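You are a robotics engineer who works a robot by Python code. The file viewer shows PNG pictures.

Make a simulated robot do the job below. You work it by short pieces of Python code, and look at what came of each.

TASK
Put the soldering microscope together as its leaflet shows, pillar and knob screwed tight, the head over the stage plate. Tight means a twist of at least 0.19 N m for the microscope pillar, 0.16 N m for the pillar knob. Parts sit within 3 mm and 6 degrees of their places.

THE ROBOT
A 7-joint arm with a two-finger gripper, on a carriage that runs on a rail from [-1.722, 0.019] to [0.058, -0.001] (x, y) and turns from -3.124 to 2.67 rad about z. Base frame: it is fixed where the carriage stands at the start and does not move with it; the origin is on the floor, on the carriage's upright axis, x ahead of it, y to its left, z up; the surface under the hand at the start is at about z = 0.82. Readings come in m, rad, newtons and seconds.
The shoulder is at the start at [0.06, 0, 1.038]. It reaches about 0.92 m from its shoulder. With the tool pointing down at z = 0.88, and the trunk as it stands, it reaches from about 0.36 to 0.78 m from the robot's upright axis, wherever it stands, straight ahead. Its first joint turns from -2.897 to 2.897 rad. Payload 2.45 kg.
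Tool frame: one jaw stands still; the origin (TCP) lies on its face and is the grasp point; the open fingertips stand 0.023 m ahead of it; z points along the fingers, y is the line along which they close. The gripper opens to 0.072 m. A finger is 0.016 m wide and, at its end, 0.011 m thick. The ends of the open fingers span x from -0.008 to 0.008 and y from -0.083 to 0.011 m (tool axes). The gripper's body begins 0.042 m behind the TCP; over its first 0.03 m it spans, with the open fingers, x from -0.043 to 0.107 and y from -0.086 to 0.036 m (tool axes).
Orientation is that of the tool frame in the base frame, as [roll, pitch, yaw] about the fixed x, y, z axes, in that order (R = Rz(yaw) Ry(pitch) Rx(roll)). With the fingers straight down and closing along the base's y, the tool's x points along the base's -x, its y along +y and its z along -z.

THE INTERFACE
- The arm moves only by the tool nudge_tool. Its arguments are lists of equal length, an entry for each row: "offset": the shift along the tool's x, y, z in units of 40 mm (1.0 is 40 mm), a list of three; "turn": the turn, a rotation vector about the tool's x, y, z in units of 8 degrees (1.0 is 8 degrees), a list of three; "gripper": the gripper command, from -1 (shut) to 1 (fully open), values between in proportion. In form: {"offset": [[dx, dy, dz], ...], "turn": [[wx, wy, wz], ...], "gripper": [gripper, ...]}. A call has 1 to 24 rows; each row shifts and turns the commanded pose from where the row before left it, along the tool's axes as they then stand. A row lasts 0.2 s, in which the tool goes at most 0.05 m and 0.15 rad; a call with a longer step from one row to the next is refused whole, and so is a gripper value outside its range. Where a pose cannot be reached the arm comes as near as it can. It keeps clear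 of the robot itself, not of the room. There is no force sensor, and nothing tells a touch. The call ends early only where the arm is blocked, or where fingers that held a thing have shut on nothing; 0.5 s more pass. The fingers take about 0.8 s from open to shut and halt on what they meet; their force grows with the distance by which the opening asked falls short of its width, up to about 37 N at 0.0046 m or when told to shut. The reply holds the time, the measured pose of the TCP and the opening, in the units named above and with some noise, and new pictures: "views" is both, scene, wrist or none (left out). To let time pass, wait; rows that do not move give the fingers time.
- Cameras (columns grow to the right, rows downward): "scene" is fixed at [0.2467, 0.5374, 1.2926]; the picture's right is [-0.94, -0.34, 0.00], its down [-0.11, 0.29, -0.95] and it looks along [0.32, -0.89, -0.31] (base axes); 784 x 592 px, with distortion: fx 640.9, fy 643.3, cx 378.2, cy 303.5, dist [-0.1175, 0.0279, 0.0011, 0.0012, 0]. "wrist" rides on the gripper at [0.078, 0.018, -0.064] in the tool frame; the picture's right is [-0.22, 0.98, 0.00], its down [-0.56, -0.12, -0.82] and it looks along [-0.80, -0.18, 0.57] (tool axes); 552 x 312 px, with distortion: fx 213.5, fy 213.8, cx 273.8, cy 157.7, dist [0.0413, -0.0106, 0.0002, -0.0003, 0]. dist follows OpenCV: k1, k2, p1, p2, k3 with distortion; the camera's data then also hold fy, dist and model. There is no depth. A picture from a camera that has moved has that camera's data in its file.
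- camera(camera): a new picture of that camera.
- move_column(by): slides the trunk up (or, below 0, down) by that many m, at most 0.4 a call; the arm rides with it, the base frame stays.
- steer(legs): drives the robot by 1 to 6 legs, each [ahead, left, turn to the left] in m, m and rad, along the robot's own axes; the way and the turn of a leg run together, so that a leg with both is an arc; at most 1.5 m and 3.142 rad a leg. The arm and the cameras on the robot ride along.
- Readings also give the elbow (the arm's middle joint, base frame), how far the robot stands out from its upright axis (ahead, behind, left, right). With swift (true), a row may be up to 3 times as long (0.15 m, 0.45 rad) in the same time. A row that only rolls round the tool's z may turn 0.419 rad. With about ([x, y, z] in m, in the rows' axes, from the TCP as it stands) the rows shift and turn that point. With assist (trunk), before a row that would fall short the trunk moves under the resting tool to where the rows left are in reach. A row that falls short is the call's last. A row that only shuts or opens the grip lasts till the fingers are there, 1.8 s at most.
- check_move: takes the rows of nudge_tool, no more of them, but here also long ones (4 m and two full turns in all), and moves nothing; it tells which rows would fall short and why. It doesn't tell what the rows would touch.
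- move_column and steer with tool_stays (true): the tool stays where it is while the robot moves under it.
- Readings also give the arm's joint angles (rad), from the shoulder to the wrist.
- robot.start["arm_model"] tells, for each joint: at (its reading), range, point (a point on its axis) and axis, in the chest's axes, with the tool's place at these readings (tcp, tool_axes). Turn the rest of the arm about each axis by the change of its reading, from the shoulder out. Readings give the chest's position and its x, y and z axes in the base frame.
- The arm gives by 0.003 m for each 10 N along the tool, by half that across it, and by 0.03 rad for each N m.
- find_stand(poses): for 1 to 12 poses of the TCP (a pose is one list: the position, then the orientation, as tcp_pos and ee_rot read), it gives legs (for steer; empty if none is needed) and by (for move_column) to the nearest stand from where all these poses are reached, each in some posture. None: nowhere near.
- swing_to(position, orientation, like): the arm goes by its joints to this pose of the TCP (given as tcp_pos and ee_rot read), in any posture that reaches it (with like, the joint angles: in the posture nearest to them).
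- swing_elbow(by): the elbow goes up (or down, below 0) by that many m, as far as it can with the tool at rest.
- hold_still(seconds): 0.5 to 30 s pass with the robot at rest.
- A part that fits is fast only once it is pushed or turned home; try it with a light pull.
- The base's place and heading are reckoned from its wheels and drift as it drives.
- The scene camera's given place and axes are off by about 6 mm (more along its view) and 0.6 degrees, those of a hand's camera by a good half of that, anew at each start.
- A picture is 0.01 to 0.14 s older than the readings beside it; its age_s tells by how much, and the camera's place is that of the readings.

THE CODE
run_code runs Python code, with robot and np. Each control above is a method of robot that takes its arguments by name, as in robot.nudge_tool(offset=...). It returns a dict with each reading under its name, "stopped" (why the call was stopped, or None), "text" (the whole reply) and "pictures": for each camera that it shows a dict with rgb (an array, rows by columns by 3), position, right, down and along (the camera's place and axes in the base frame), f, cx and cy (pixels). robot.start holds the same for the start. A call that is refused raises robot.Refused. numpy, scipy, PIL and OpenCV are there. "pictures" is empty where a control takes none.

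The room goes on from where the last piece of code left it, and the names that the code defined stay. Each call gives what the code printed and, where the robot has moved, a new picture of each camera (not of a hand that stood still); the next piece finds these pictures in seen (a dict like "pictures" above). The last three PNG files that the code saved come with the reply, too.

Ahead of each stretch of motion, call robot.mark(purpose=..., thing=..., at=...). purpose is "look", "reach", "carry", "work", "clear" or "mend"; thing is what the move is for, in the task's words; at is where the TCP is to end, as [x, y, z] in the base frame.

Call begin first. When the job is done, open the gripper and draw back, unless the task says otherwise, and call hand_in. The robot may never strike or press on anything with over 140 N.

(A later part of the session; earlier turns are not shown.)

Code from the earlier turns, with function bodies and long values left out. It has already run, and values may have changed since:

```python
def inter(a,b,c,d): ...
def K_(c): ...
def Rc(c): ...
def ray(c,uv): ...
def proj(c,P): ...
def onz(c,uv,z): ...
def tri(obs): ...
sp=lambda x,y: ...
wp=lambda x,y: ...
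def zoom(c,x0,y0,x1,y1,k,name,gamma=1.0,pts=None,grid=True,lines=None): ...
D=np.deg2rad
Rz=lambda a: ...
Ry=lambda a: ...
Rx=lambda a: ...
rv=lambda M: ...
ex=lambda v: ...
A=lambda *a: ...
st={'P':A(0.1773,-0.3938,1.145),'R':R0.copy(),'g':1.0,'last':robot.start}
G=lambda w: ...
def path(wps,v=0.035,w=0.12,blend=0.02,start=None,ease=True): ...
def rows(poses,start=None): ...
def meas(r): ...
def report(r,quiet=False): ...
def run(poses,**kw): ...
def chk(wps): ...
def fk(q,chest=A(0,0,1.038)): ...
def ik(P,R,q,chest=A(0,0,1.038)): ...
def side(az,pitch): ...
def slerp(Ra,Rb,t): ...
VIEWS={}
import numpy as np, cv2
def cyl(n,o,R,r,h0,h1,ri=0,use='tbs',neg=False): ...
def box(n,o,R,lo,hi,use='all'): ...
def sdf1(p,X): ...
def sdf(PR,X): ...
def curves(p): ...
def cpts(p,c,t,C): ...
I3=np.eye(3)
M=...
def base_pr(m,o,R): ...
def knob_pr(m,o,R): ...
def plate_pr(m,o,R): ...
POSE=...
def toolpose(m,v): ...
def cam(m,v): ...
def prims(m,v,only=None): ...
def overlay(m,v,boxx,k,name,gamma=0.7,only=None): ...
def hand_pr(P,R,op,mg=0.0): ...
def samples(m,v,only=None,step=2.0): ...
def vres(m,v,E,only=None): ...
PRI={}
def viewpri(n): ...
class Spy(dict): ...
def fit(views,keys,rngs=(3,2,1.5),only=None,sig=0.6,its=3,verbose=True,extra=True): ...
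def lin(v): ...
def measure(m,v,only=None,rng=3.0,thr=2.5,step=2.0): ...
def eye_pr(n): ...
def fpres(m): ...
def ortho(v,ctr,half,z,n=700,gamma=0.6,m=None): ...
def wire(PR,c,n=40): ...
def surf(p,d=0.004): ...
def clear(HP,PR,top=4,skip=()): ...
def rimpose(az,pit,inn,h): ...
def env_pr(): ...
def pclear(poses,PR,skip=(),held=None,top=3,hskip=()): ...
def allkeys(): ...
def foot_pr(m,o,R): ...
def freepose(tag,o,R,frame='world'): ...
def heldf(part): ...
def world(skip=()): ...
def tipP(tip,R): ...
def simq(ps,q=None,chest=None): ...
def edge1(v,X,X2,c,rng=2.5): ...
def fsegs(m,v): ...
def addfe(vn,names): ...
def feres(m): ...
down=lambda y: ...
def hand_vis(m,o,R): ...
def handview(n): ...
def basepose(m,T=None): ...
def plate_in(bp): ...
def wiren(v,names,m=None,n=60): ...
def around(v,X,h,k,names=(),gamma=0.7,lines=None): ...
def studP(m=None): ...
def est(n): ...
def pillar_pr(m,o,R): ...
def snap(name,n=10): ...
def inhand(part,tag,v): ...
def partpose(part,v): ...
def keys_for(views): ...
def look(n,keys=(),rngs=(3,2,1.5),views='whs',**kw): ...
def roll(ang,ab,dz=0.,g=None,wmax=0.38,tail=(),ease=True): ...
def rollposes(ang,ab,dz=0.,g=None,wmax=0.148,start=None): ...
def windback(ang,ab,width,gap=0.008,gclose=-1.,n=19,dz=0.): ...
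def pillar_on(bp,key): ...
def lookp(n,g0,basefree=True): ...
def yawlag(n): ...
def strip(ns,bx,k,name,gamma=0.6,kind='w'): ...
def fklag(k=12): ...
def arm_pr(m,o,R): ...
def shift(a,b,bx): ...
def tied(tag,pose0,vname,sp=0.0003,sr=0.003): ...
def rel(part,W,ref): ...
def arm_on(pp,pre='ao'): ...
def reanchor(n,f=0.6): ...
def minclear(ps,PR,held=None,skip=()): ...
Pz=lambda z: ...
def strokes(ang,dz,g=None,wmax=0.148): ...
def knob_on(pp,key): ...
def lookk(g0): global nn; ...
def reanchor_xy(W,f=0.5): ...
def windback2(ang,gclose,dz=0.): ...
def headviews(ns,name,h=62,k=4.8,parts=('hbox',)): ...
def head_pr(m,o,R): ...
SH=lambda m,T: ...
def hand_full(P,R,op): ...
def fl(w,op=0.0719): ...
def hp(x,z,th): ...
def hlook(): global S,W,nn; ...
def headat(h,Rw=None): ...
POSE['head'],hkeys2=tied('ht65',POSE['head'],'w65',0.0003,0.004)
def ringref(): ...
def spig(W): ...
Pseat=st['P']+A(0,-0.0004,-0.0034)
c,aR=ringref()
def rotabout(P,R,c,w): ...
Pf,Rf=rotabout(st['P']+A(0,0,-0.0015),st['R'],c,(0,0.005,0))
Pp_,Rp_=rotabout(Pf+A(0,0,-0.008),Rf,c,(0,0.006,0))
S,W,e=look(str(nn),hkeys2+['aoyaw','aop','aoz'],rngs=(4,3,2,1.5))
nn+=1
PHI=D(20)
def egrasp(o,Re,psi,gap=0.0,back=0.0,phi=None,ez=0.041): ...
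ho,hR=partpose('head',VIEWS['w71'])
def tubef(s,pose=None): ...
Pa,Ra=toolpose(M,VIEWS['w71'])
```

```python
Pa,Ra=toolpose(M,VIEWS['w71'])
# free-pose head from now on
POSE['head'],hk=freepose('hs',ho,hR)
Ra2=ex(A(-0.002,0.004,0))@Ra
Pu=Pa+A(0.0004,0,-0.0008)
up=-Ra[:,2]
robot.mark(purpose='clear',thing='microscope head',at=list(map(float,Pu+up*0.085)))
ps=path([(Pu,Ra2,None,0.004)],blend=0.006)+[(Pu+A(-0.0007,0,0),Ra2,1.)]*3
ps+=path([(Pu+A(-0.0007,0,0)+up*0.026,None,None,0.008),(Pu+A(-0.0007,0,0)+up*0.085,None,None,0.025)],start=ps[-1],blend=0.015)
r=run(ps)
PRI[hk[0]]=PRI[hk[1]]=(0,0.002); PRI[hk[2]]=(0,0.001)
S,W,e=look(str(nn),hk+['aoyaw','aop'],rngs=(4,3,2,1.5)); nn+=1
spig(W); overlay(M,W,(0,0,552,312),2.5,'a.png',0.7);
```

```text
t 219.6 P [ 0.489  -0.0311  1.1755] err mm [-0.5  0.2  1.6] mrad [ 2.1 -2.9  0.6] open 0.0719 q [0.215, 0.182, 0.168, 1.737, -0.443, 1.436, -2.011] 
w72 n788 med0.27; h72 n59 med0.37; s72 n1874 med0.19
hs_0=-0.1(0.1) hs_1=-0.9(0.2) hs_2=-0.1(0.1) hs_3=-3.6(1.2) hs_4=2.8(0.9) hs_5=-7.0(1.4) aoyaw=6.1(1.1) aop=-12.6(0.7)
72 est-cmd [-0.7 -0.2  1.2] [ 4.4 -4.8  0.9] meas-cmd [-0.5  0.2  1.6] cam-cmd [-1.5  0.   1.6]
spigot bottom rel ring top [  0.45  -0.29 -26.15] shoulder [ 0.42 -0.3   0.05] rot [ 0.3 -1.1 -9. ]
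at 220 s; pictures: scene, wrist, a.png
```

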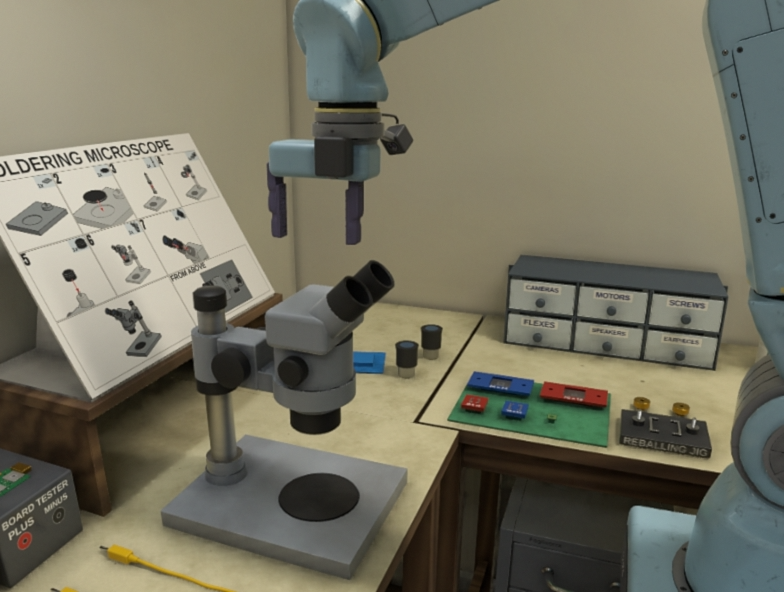

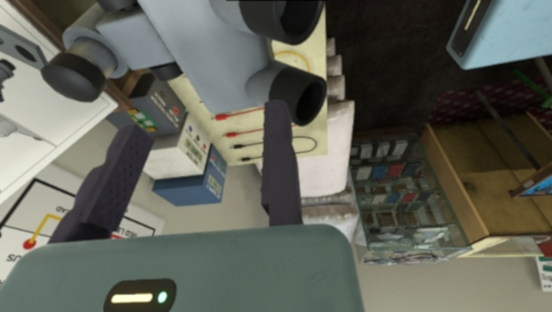

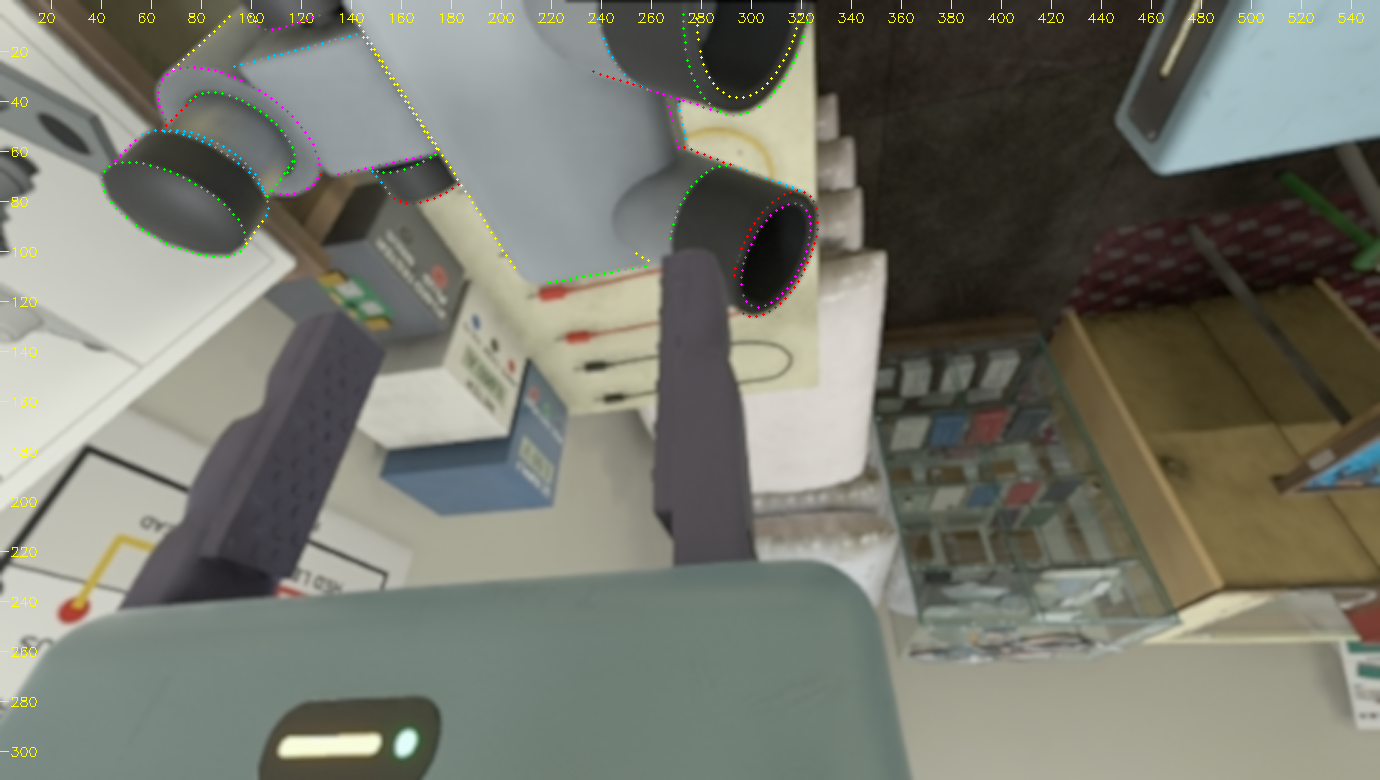

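```python
PSI=D(60)
eo=A(M['e1x'],M['e1y'],M['zt'])
Pg,Rg=egrasp(eo,I3,PSI,gap=0.010)
Ppre=Pg+A(0,0,0.05)
wps=[(st['P']+A(0.012,-0.12,0.0),None,G(0.066)),(Ppre+A(0,0.015,0.05),Rg,G(0.06)),(Ppre,Rg,G(0.06),0.02)]
wps[0]=(wps[0][0],st['R']@ex(0.25*rv(st['R'].T@Rg)),1.)
ps=path(wps,blend=0.03); print(len(ps))
print(minclear(ps,world(),None)); chk(ps)
```

```text
18
18 rows; f1-e1 17@17, f2-e1 17@17, f1-head 19@1, f1b-head 33@1, f2b-e1 38@17, f1b-e1 38@17, f2-e2 57@17, f2-head 59@3
0.017398094835739404
every row is in reach
at 220 s; pictures: scene, wrist
```

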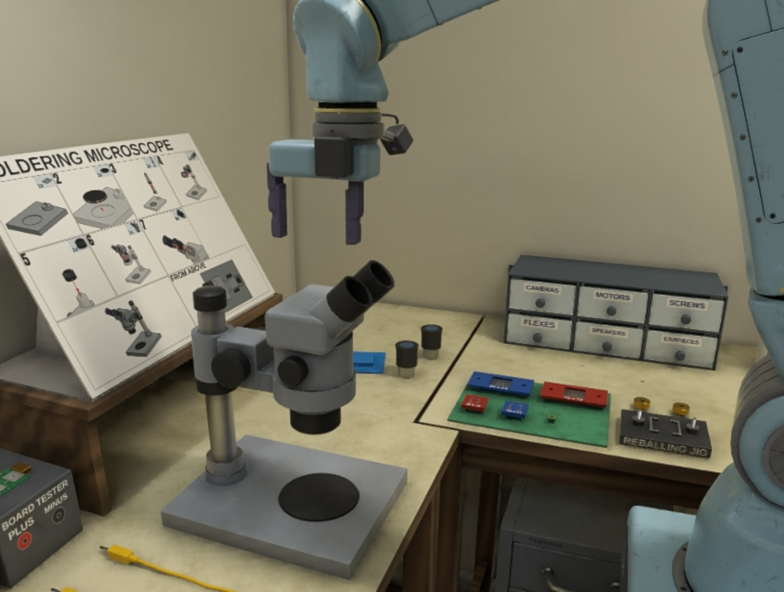

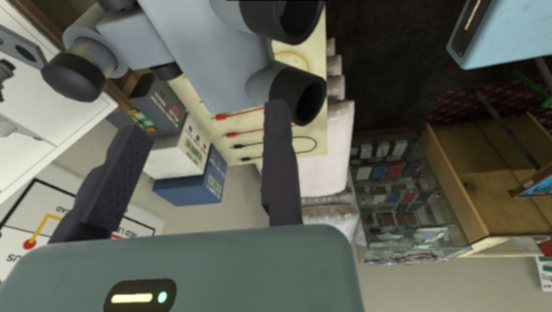

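```python
robot.mark(purpose='reach',thing='eyepiece',at=list(map(float,egrasp(eo,I3,PSI)[0])))
r=run(ps)
S,W,e=look(str(nn),['e1x','e1y','e2x','e2y'],rngs=(4,3,2,1.5)); nn+=1
overlay(M,W,(0,0,552,312),2.5,'a.png',0.7); overlay(M,W,(160,0,340,160),7,'b.png',0.6); zoom(W,160,0,340,160,7,'c.png',0.6);
```

```text
t 223.6 P [ 0.529  -0.4177  0.9208] err mm [0.9 1.7 1.3] mrad [-1.2 -4.3  5. ] open 0.0608 q [0.534, 0.901, -0.176, 1.346, -0.545, 1.021, -1.792] 
w73 n523 med0.10; h73 n22 med0.51; s73 n1851 med0.16
e1x=551.5(0.1) e1y=-436.6(0.2) e2x=533.0(0.3) e2y=-529.5(0.6)
73 est-cmd [0.1 0.6 0.5] [ 0.7 -4.1  2.7] meas-cmd [0.9 1.7 1.3] cam-cmd [0.4 0.8 0.2]
at 224 s; pictures: scene, wrist, a.png, b.png, c.png
```

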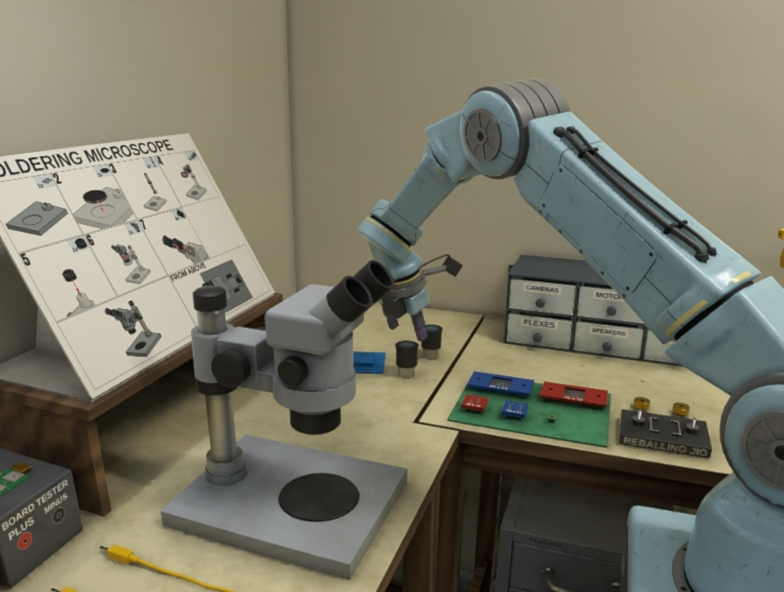

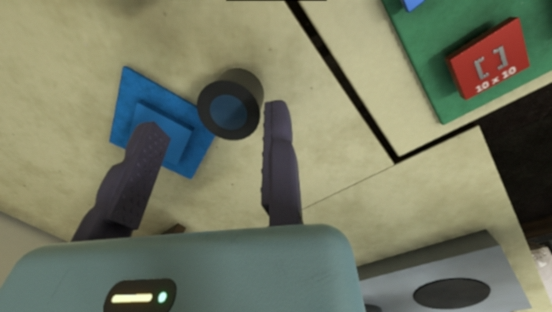

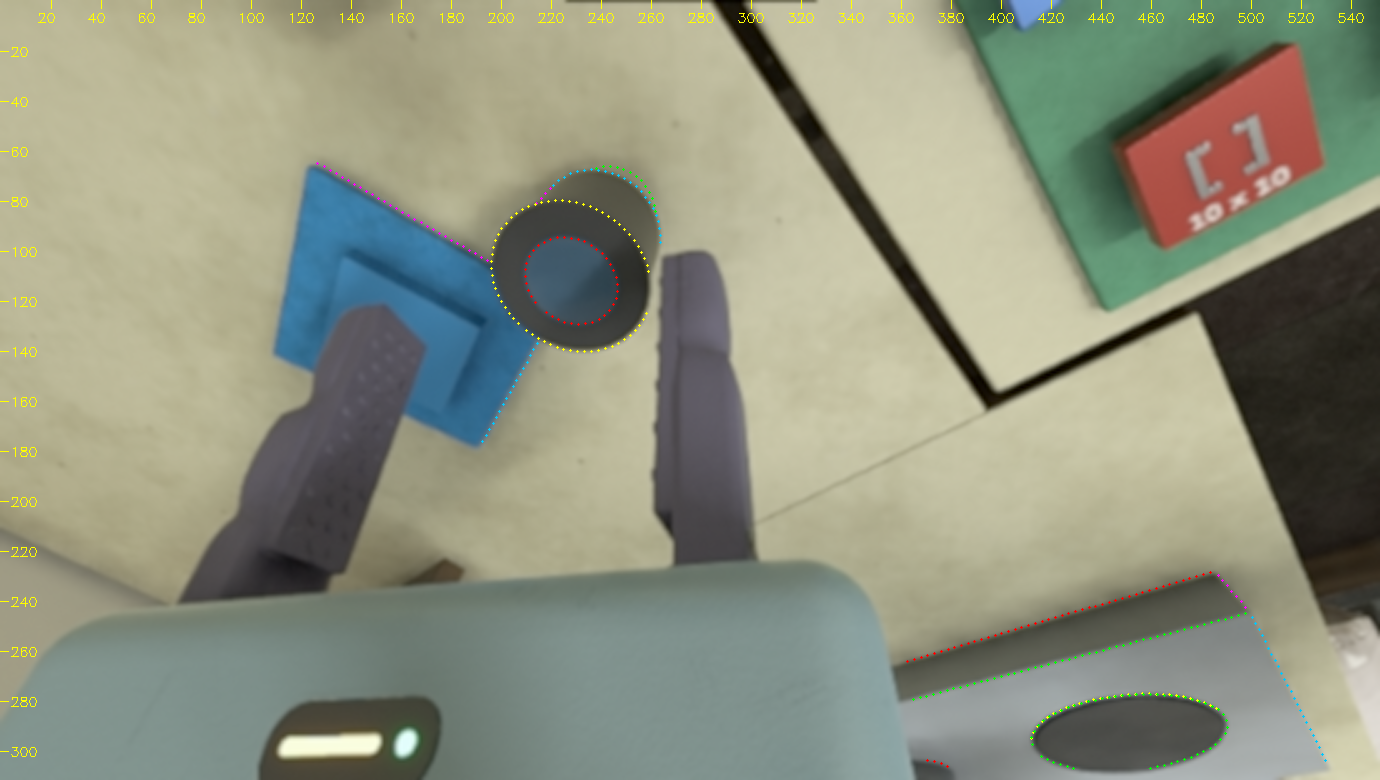

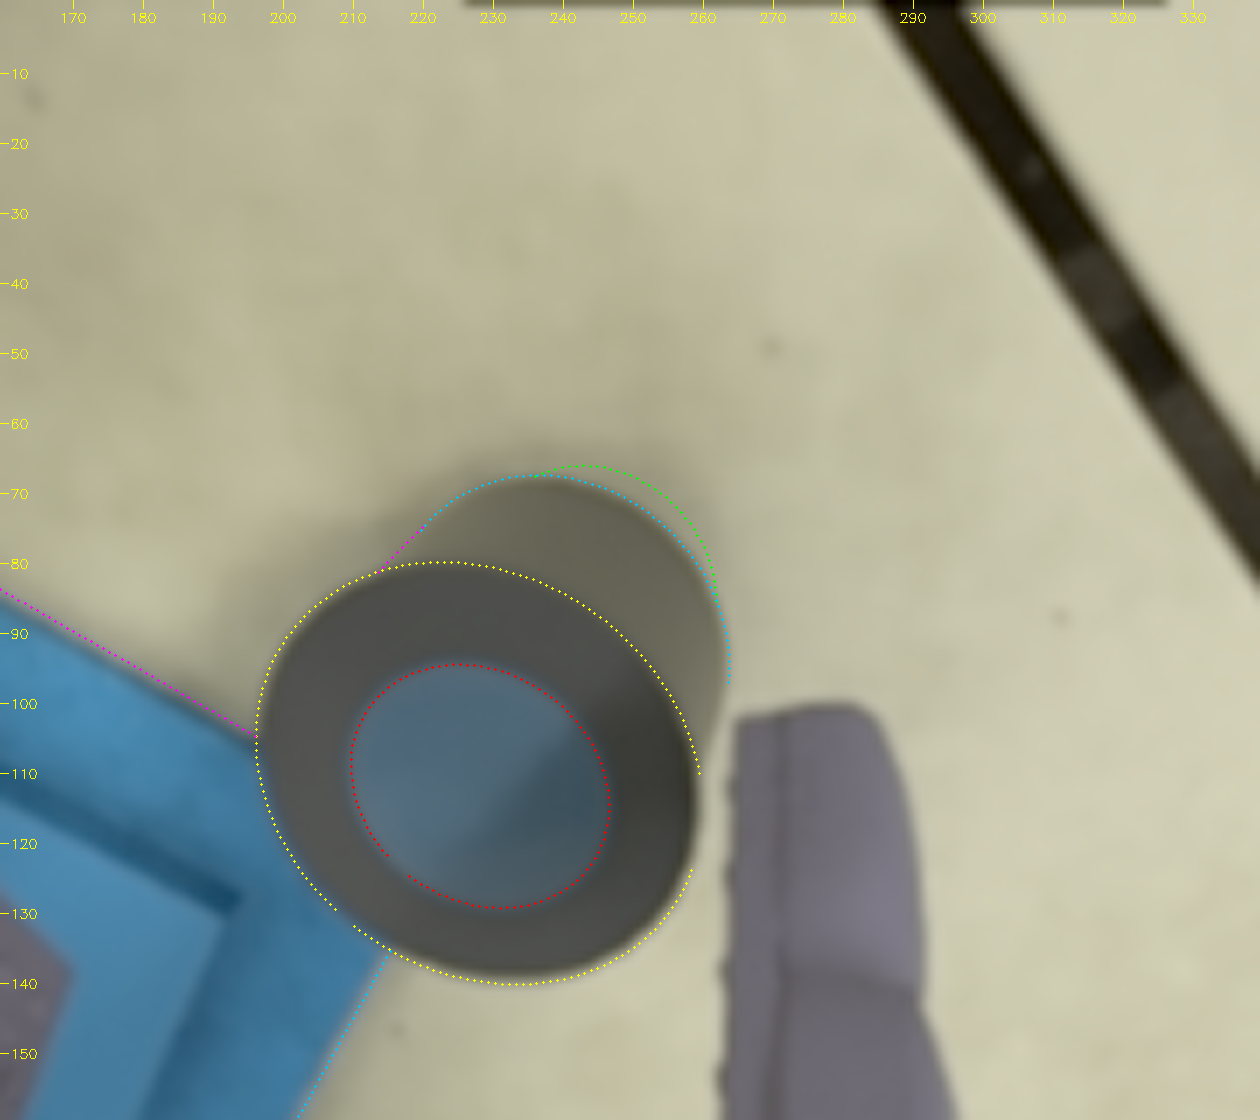

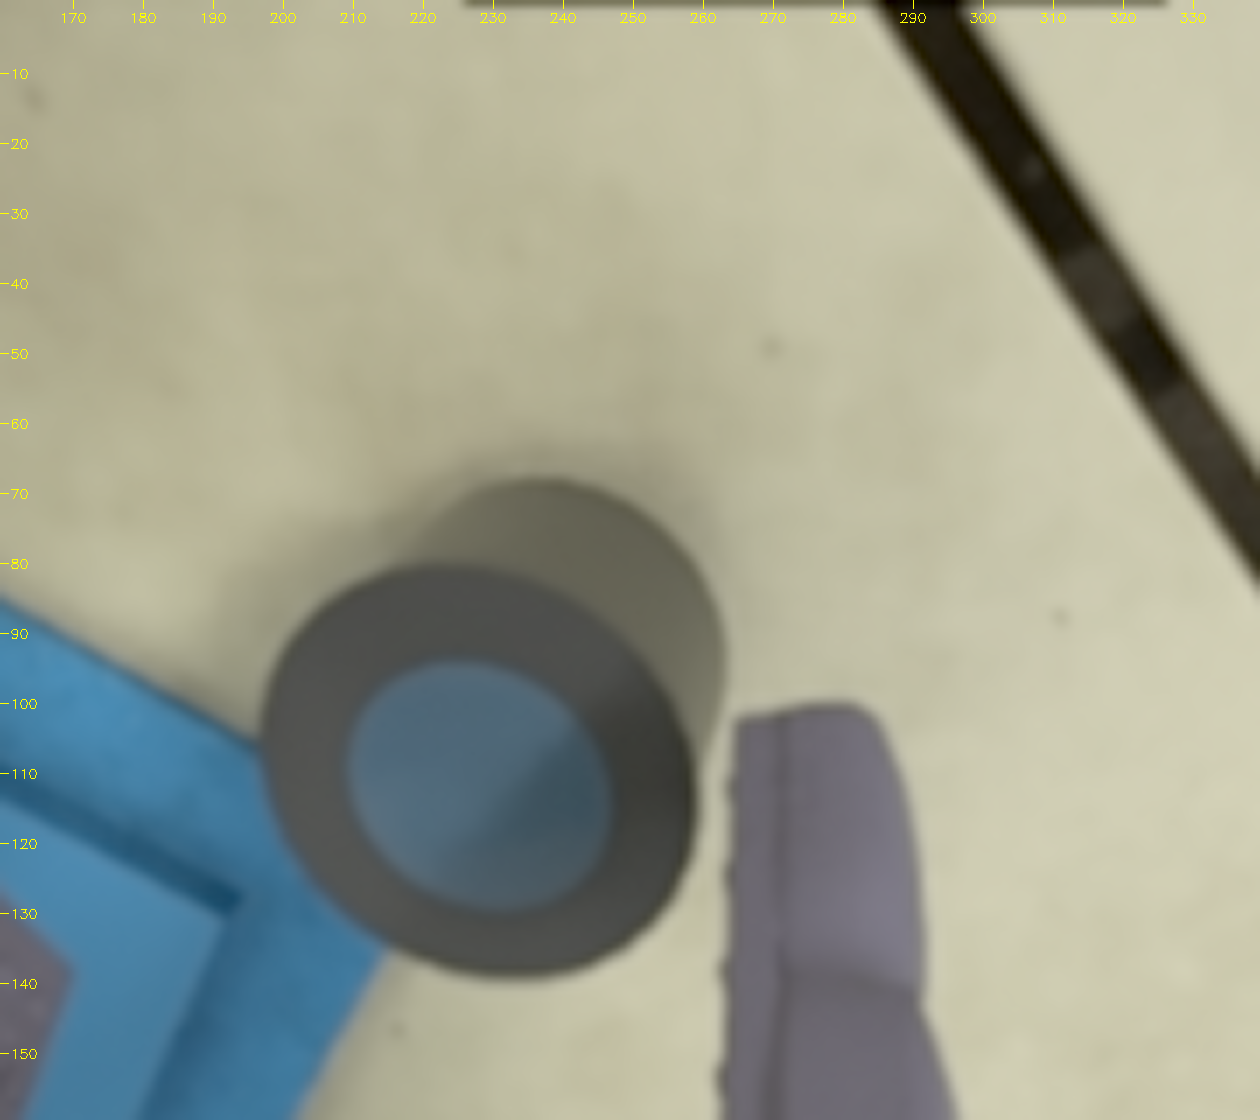

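```python
reanchor(73,0.5)
eo=A(M['e1x'],M['e1y'],M['zt'])
Pg,Rg=egrasp(eo,I3,PSI,gap=0.0014); Pg1,_=egrasp(eo,I3,PSI,gap=0.005)
ps=path([(Pg1+A(0,0,0.012),Rg,G(0.054),0.012),(Pg,Rg,G(0.047),0.006)],blend=0.012)
ps+=[(Pg,Rg,G(0.042)),(Pg,Rg,G(0.037)),(Pg,Rg,-1.)]
r=run(ps)
f,ek=freepose('e1g',eo,I3); POSE['e1']=f
PRI[ek[2]]=(0,0.0003); PRI[ek[3]]=PRI[ek[4]]=(0,0.015); PRI[ek[5]]=(0,1e-4)
S,W,e=look(str(nn),ek,rngs=(4,3,2,1.5)); nn+=1
P_,R_=toolpose(M,W); o,Re=partpose('e1',W); print(R_.T@(o-P_),R_.T@Re[:,2])
overlay(M,W,(140,30,340,220),6,'b.png',0.6); overlay(M,S,(370,300,460,390),10,'a.png',0.6);
```

```text
t 226.3 P [ 0.537  -0.424   0.8694] err mm [ 1.6 -0.3 -0.1] mrad [-0.3 -2.6 -4.7] open 0.0399 q [0.538, 1.0, -0.171, 1.306, -0.531, 0.96, -1.74] 
w74 n392 med0.09; h74 n28 med0.22; s74 n1809 med0.15
e1g_0=0.5(0.3) e1g_1=-0.2(0.4) e1g_2=-0.1(0.2) e1g_3=2.7(5.5) e1g_4=-1.3(5.0) e1g_5=-0.0(0.1)
74 est-cmd [ 0.8 -0.1 -0.8] [ 1.1 -4.  -4.9] meas-cmd [ 1.6 -0.3 -0.1] cam-cmd [ 1.5  0.3 -0.6]
[-0.0135 -0.0201  0.047 ] [ 0.3421 -0.0032 -0.9397]
at 226 s; pictures: scene, wrist, b.png, a.png
```

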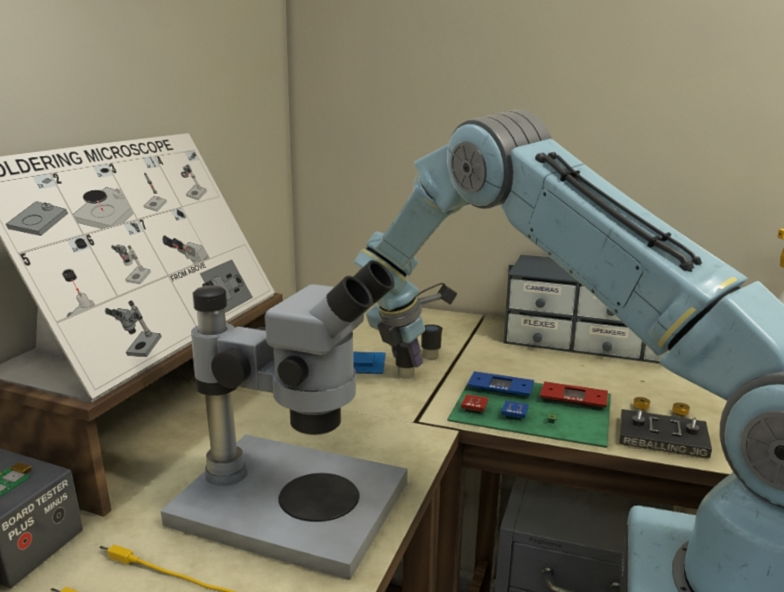

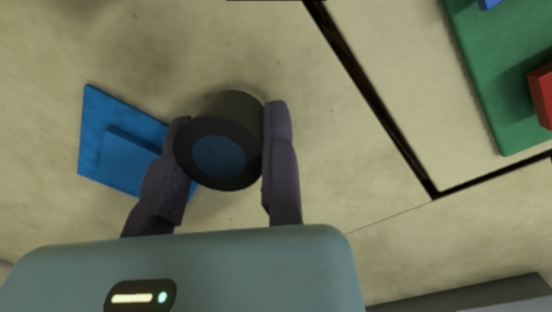

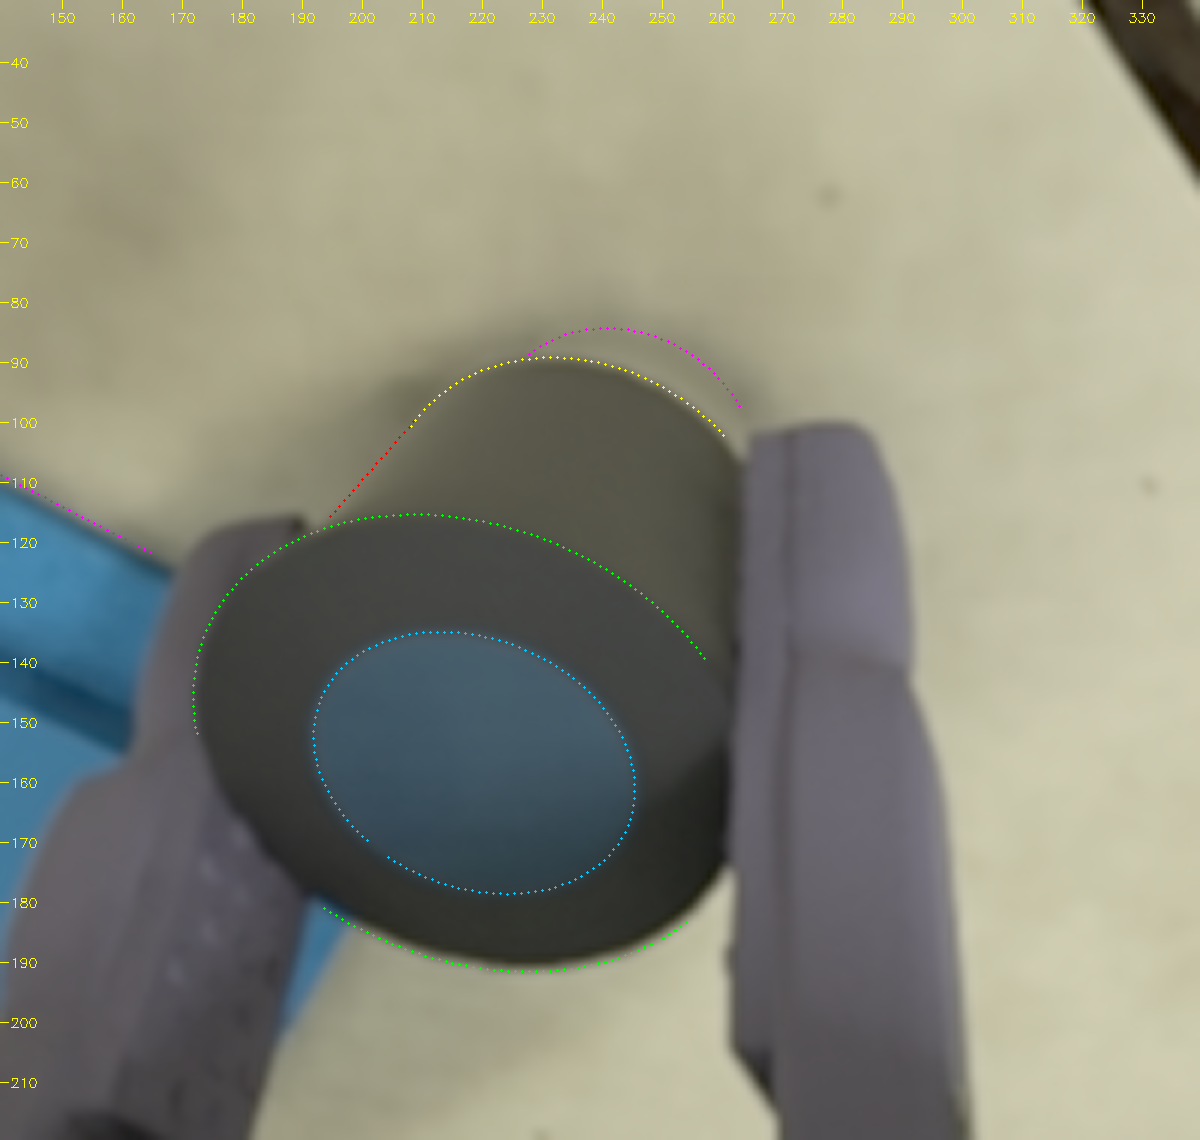

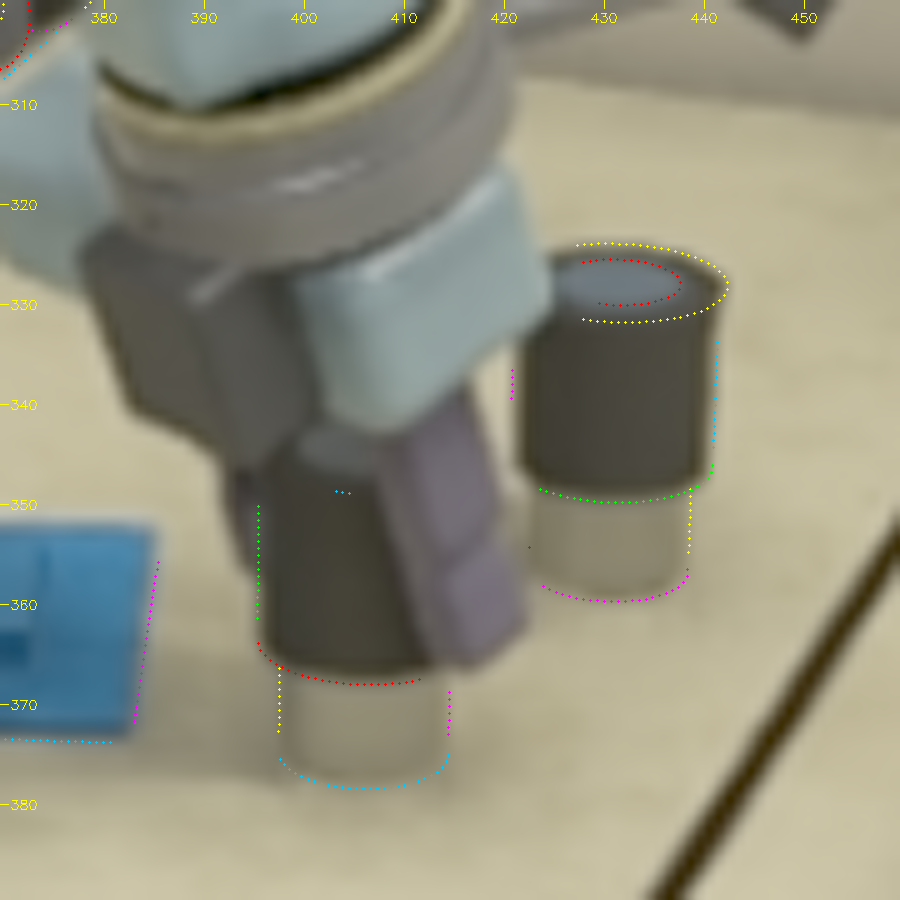

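```python
POSE['e1'],ek1=tied('e1t74',VIEWS['w74']['pose']['e1'],'w74',0.0005,(0.01,0.05,0.01))
def eat(en,s,h,dx=0.,dy=0.,tilt=0.):
    "tool pose with barrel end h above the tube mouth"
    oe,Re=POSE[en](M,(np.zeros(3),I3)); z=Re[:,2]; y=A(0,1,0)-z*z[1]; y/=np.linalg.norm(y); F=np.c_[np.cross(y,z),y,z]
    to,tR=tubef(s,POSE['head'](M,(st['P'],st['R'])))
    R=tR@Ry(tilt)@F.T; return to+tR@A(dx,dy,h)-R@oe,R
Pi,Ri=eat('e1',-1,0.030); print(Pi,Ri)
P0=st['P'].copy(); R0_=st['R'].copy(); w_=rv(R0_.T@Ri)
robot.mark(purpose='carry',thing='eyepiece',at=list(map(float,eat('e1',-1,-0.0216)[0])))
ps=path([(P0+A(0,0,0.015),None,None,0.008),(P0+A(-0.03,0.05,0.09),R0_@ex(0.45*w_),None,0.025)])
print(minclear(ps,world(['e1']),heldf('e1')))
r=run(ps)
S,W,e=look(str(nn),ek1,rngs=(4,3,2,1.5)); nn+=1
overlay(M,W,(140,30,340,220),5,'b.png',0.6);
```

```text
[ 0.4115 -0.0419  1.1712] [[-0.9016  0.0171  0.4321]
 [ 0.0135  0.9998 -0.0114]
 [-0.4323 -0.0045 -0.9017]]
9 rows; e1barrel-table 3@0, e1body-foot 24@0, e1body-table 24@0, f2-foot 27@0, e1barrel-foot 27@0, f2-table 27@0, f1-table 27@0, f1-table2 27@0
0.0028803258027786383
t 228.6 P [ 0.5077 -0.3741  0.9592] err mm [ 2.3 -0.4 -0.3] mrad [ 4.5 -1.4 -1.5] open 0.0399 q [0.651, 0.707, -0.061, 1.573, -0.208, 0.883, -1.511] 
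w75 n918 med0.18; h75 n39 med0.26; s75 n1824 med0.16
e1t74_0=-0.0(0.2) e1t74_1=0.0(0.1) e1t74_2=0.1(0.2) e1t74_3=4.6(5.3) e1t74_4=0.1(3.5) e1t74_5=1.8(8.9)
75 est-cmd [1.4 0.1 0.5] [ 4.7 -1.8 -3.1] meas-cmd [ 2.3 -0.4 -0.3] cam-cmd [0.4 1.1 0.2]
at 229 s; pictures: scene, wrist, b.png
```

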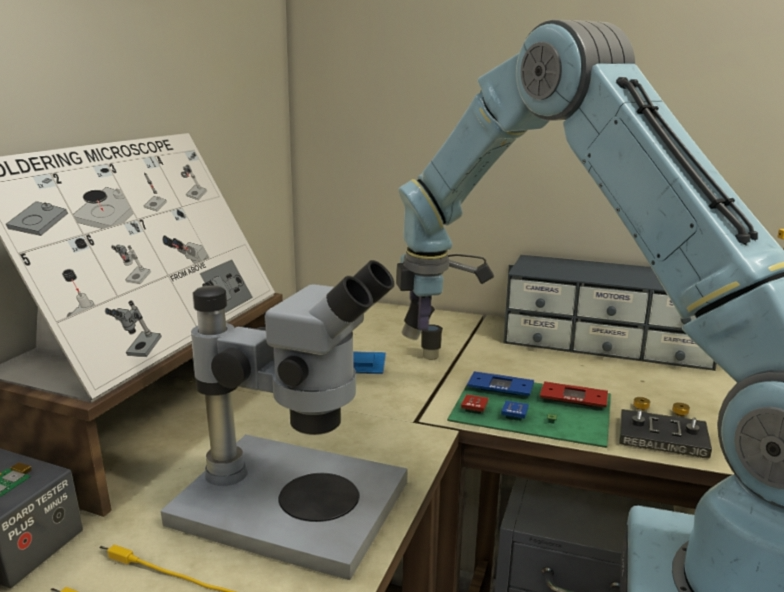

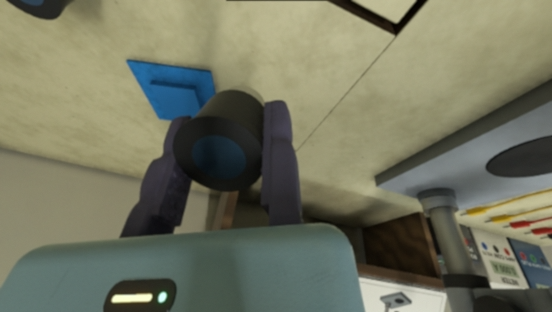

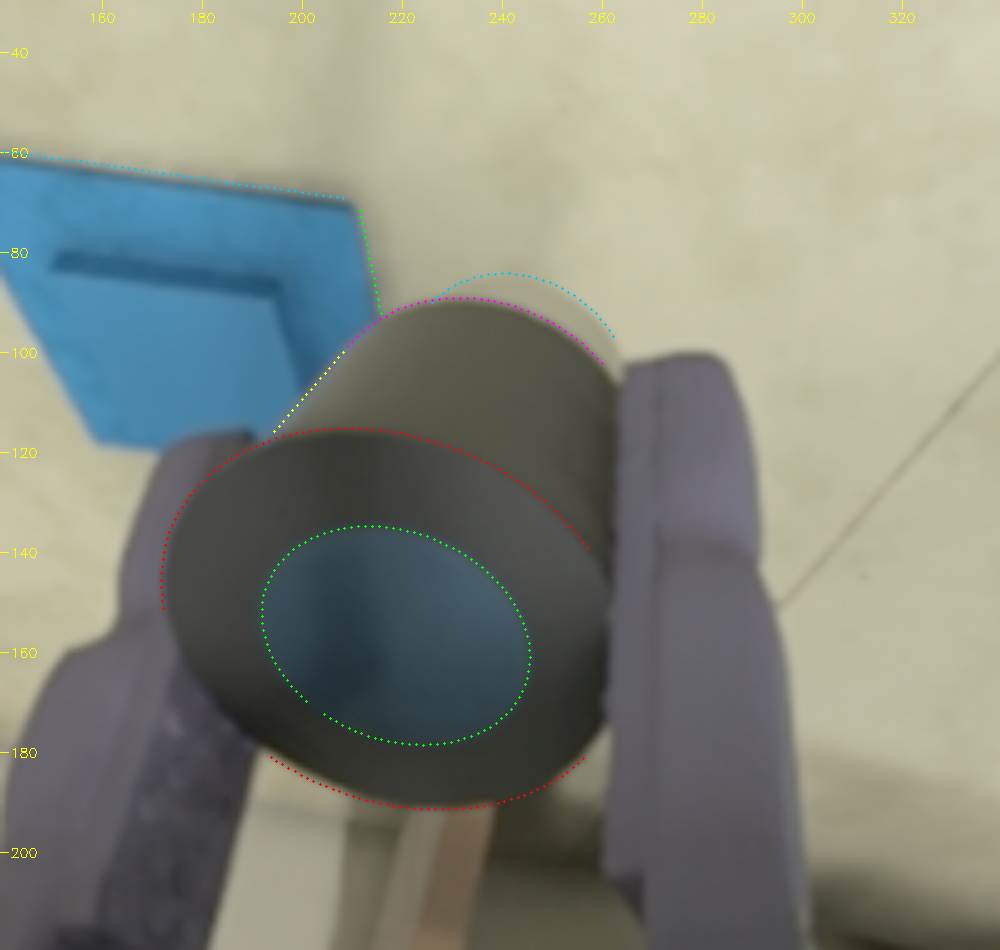

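```python
Pi,Ri=eat('e1',-1,0.032); Pj,_=eat('e1',-1,0.010)
ps=path([(Pi+A(-0.003,-0.08,-0.012),Ri,None,0.032),(Pi,Ri,None,0.022),(Pj,Ri,None,0.009)],blend=0.025)
c_=minclear(ps,world(['e1']),heldf('e1')); chk(ps)
if c_>0.008:
    r=run(ps)
    S,W,e=look(str(nn),ek1,rngs=(4,3,2,1.5)); nn+=1
    def erel(en,s,W):
        o,Re=partpose(en,W); to,tR=tubef(s,partpose('head',W)); z=tR.T@Re[:,2]
        print(en,'barrel end rel mouth',np.round(tR.T@(o-to)*1e3,2),'axis mrad',np.round(z[:2]*1e3,1))
    erel('e1',-1,W)
    overlay(M,W,(100,0,400,220),4.5,'a.png',0.6); overlay(M,S,(310,190,460,330),8,'b.png',0.6); zoom(W,170,20,310,150,8,'c.png',0.6);
```

```text
19 rows; e1barrel-head 10@18, e1body-head 32@18, f2-head 34@18, f1-head 34@18, f1b-head 55@10, f2b-head 55@18, e1fl-head 60@18, e1top-head 66@10
every row is in reach
t 232.8 P [ 0.4261 -0.0431  1.1577] err mm [ 0.4 -1.   0.5] mrad [ 1.6 -2.9  1.2] open 0.0399 q [0.412, -0.122, 0.239, 2.201, -0.021, 0.719, -0.456] 
w76 n803 med0.23; h76 n44 med0.12; s76 n1861 med0.18
e1t74_0=-0.1(0.2) e1t74_1=-0.0(0.1) e1t74_2=-0.0(0.1) e1t74_3=0.2(5.1) e1t74_4=0.4(3.2) e1t74_5=-0.5(8.8)
76 est-cmd [ 1.9 -1.2 -0.3] [ 1.6 -4.   0.5] meas-cmd [ 0.4 -1.   0.5] cam-cmd [ 2.7 -0.6 -0.9]
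e1 barrel end rel mouth [ 1.31 -0.98  8.34] axis mrad [-3.8 -6.4]
at 233 s; pictures: scene, wrist, a.png, b.png, c.png
```

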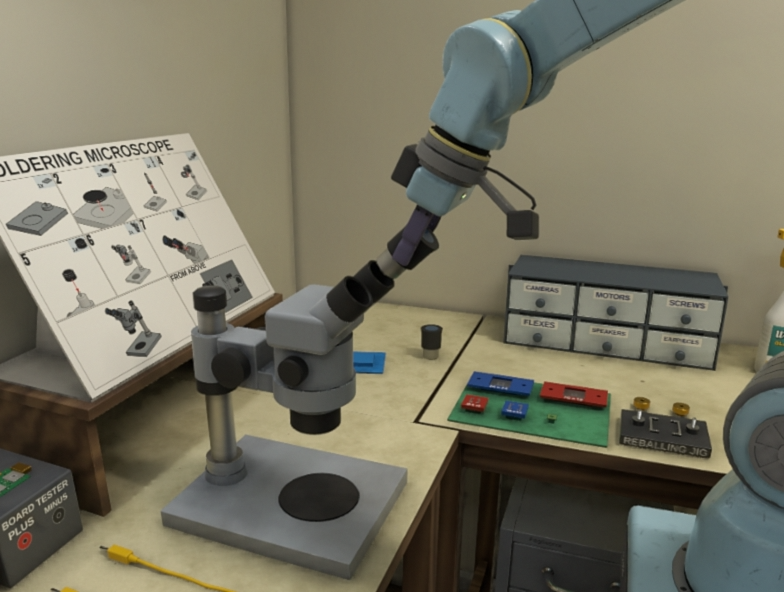

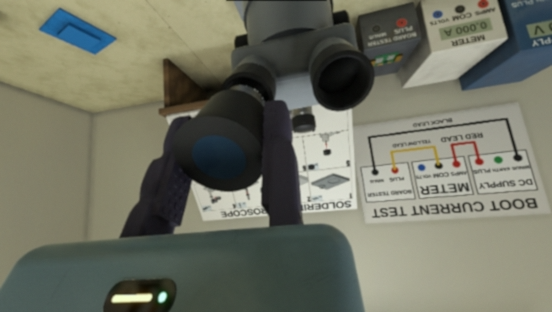

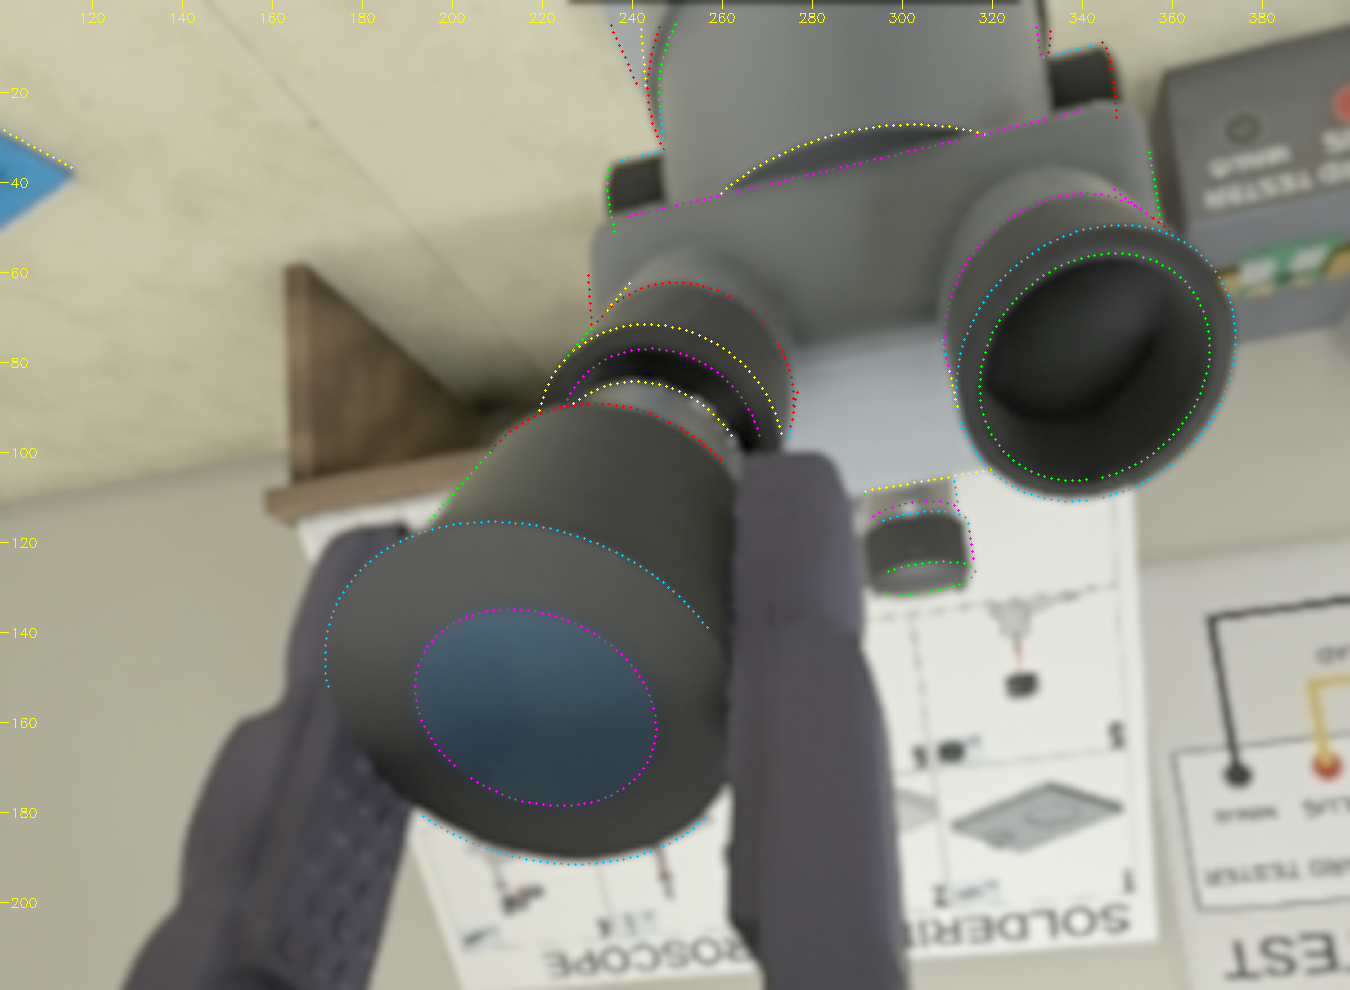

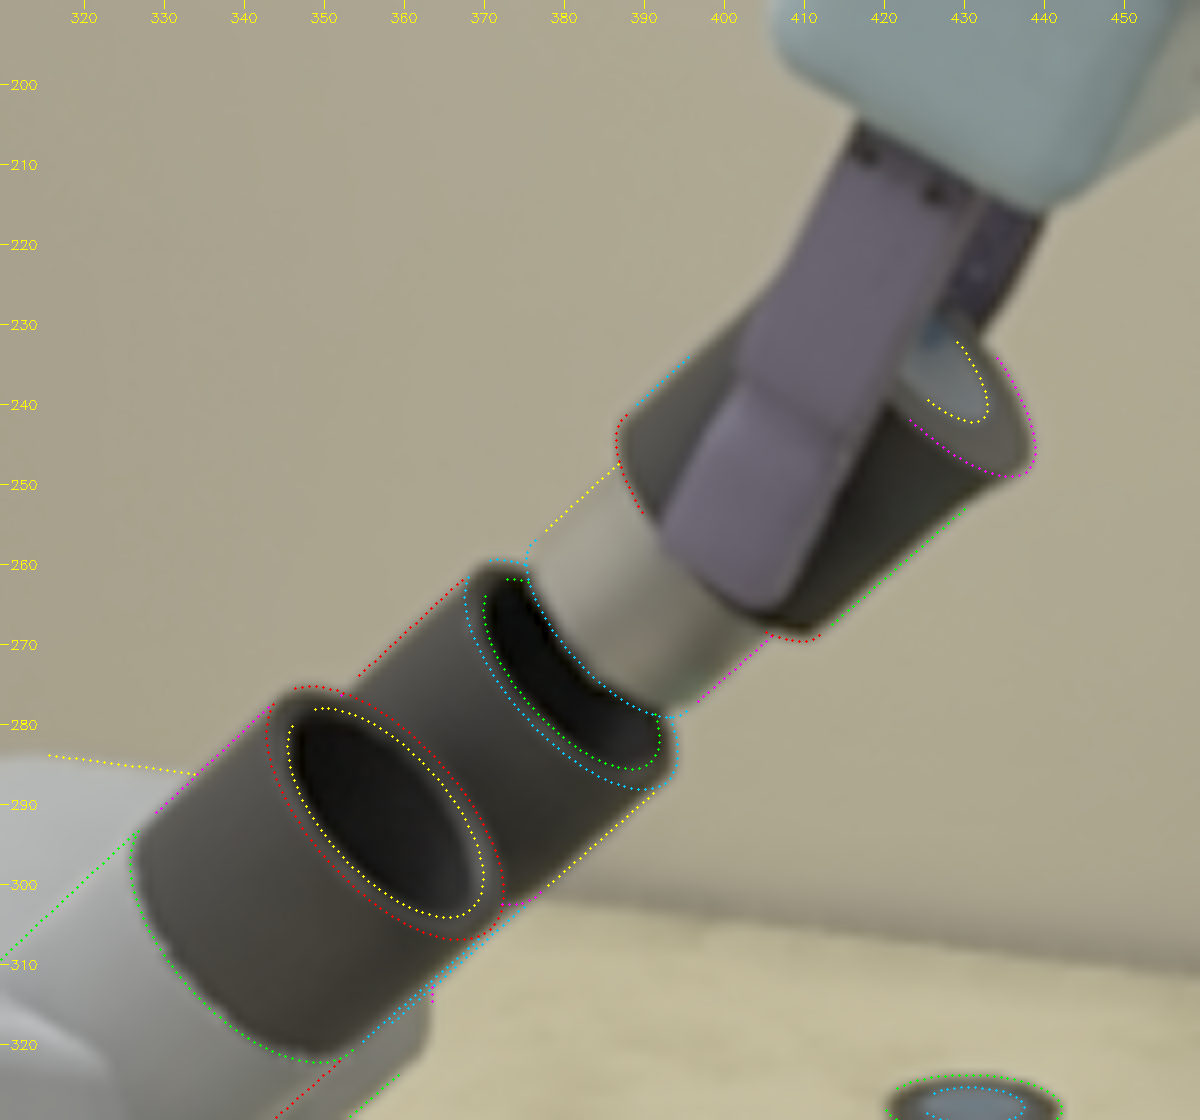

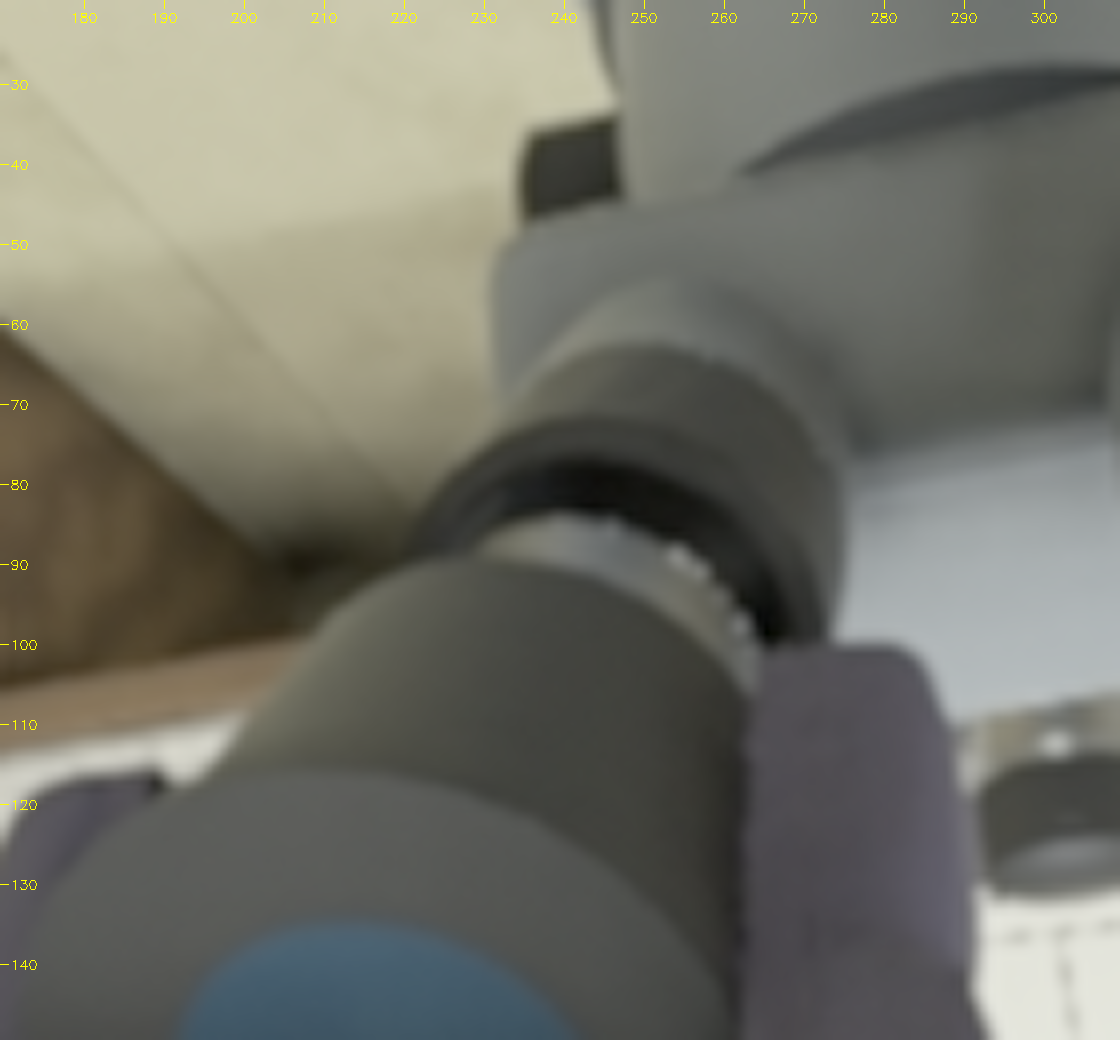

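```python
fit(['w76','s76','h76','w72','s72','h72'],viewpri('76')+viewpri('72')+hk+ek1,rngs=(2,1.5),extra=False,verbose=hk+ek1)
erel('e1',-1,W); est('76')
reanchor(76,0.6)
r=run(path([(*eat('e1',-1,0.002),None,0.003)],blend=0.008))
S,W,e=look(str(nn),ek1,rngs=(3,2,1.5)); nn+=1
erel('e1',-1,W)
```

```text
w76 n804 med0.23; s76 n1862 med0.17; h76 n44 med0.12; w72 n787 med0.28; s72 n1876 med0.19; h72 n61 med0.36
hs_0=-0.1(0.1) hs_1=-0.7(0.2) hs_2=-0.0(0.1) hs_3=-3.2(0.8) hs_4=2.6(0.6) hs_5=-8.4(1.0) e1t74_0=-0.1(0.2) e1t74_1=-0.0(0.1) e1t74_2=-0.0(0.1) e1t74_3=0.1(5.1) e1t74_4=0.4(3.2) e1t74_5=-0.5(8.8)
e1 barrel end rel mouth [ 1.38 -1.01  8.28] axis mrad [-3.6 -7. ]
76 est-cmd [ 1.8 -1.1 -0.3] [ 1.5 -4.1  0.3] meas-cmd [ 0.4 -1.   0.5] cam-cmd [ 2.7 -0.6 -0.9]
t 233.7 P [ 0.4307 -0.0414  1.1517] err mm [-0.6  0.5  0.1] mrad [ 3.5 -3.5 -2.4] open 0.0399 q [0.412, -0.11, 0.25, 2.204, -0.028, 0.698, -0.422] 
w77 n815 med0.21; h77 n45 med0.11; s77 n1862 med0.18
e1t74_0=-0.1(0.2) e1t74_1=-0.1(0.1) e1t74_2=0.0(0.1) e1t74_3=1.0(5.1) e1t74_4=1.5(3.2) e1t74_5=-0.4(8.8)
77 est-cmd [-0.5 -0.1  0.4] [ 4.8 -3.4 -3.9] meas-cmd [-0.6  0.5  0.1] cam-cmd [0.  0.1 0.4]
e1 barrel end rel mouth [-0.04 -0.16  2.57] axis mrad [-2.3  0.3]
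at 234 s; pictures: scene, wrist
```

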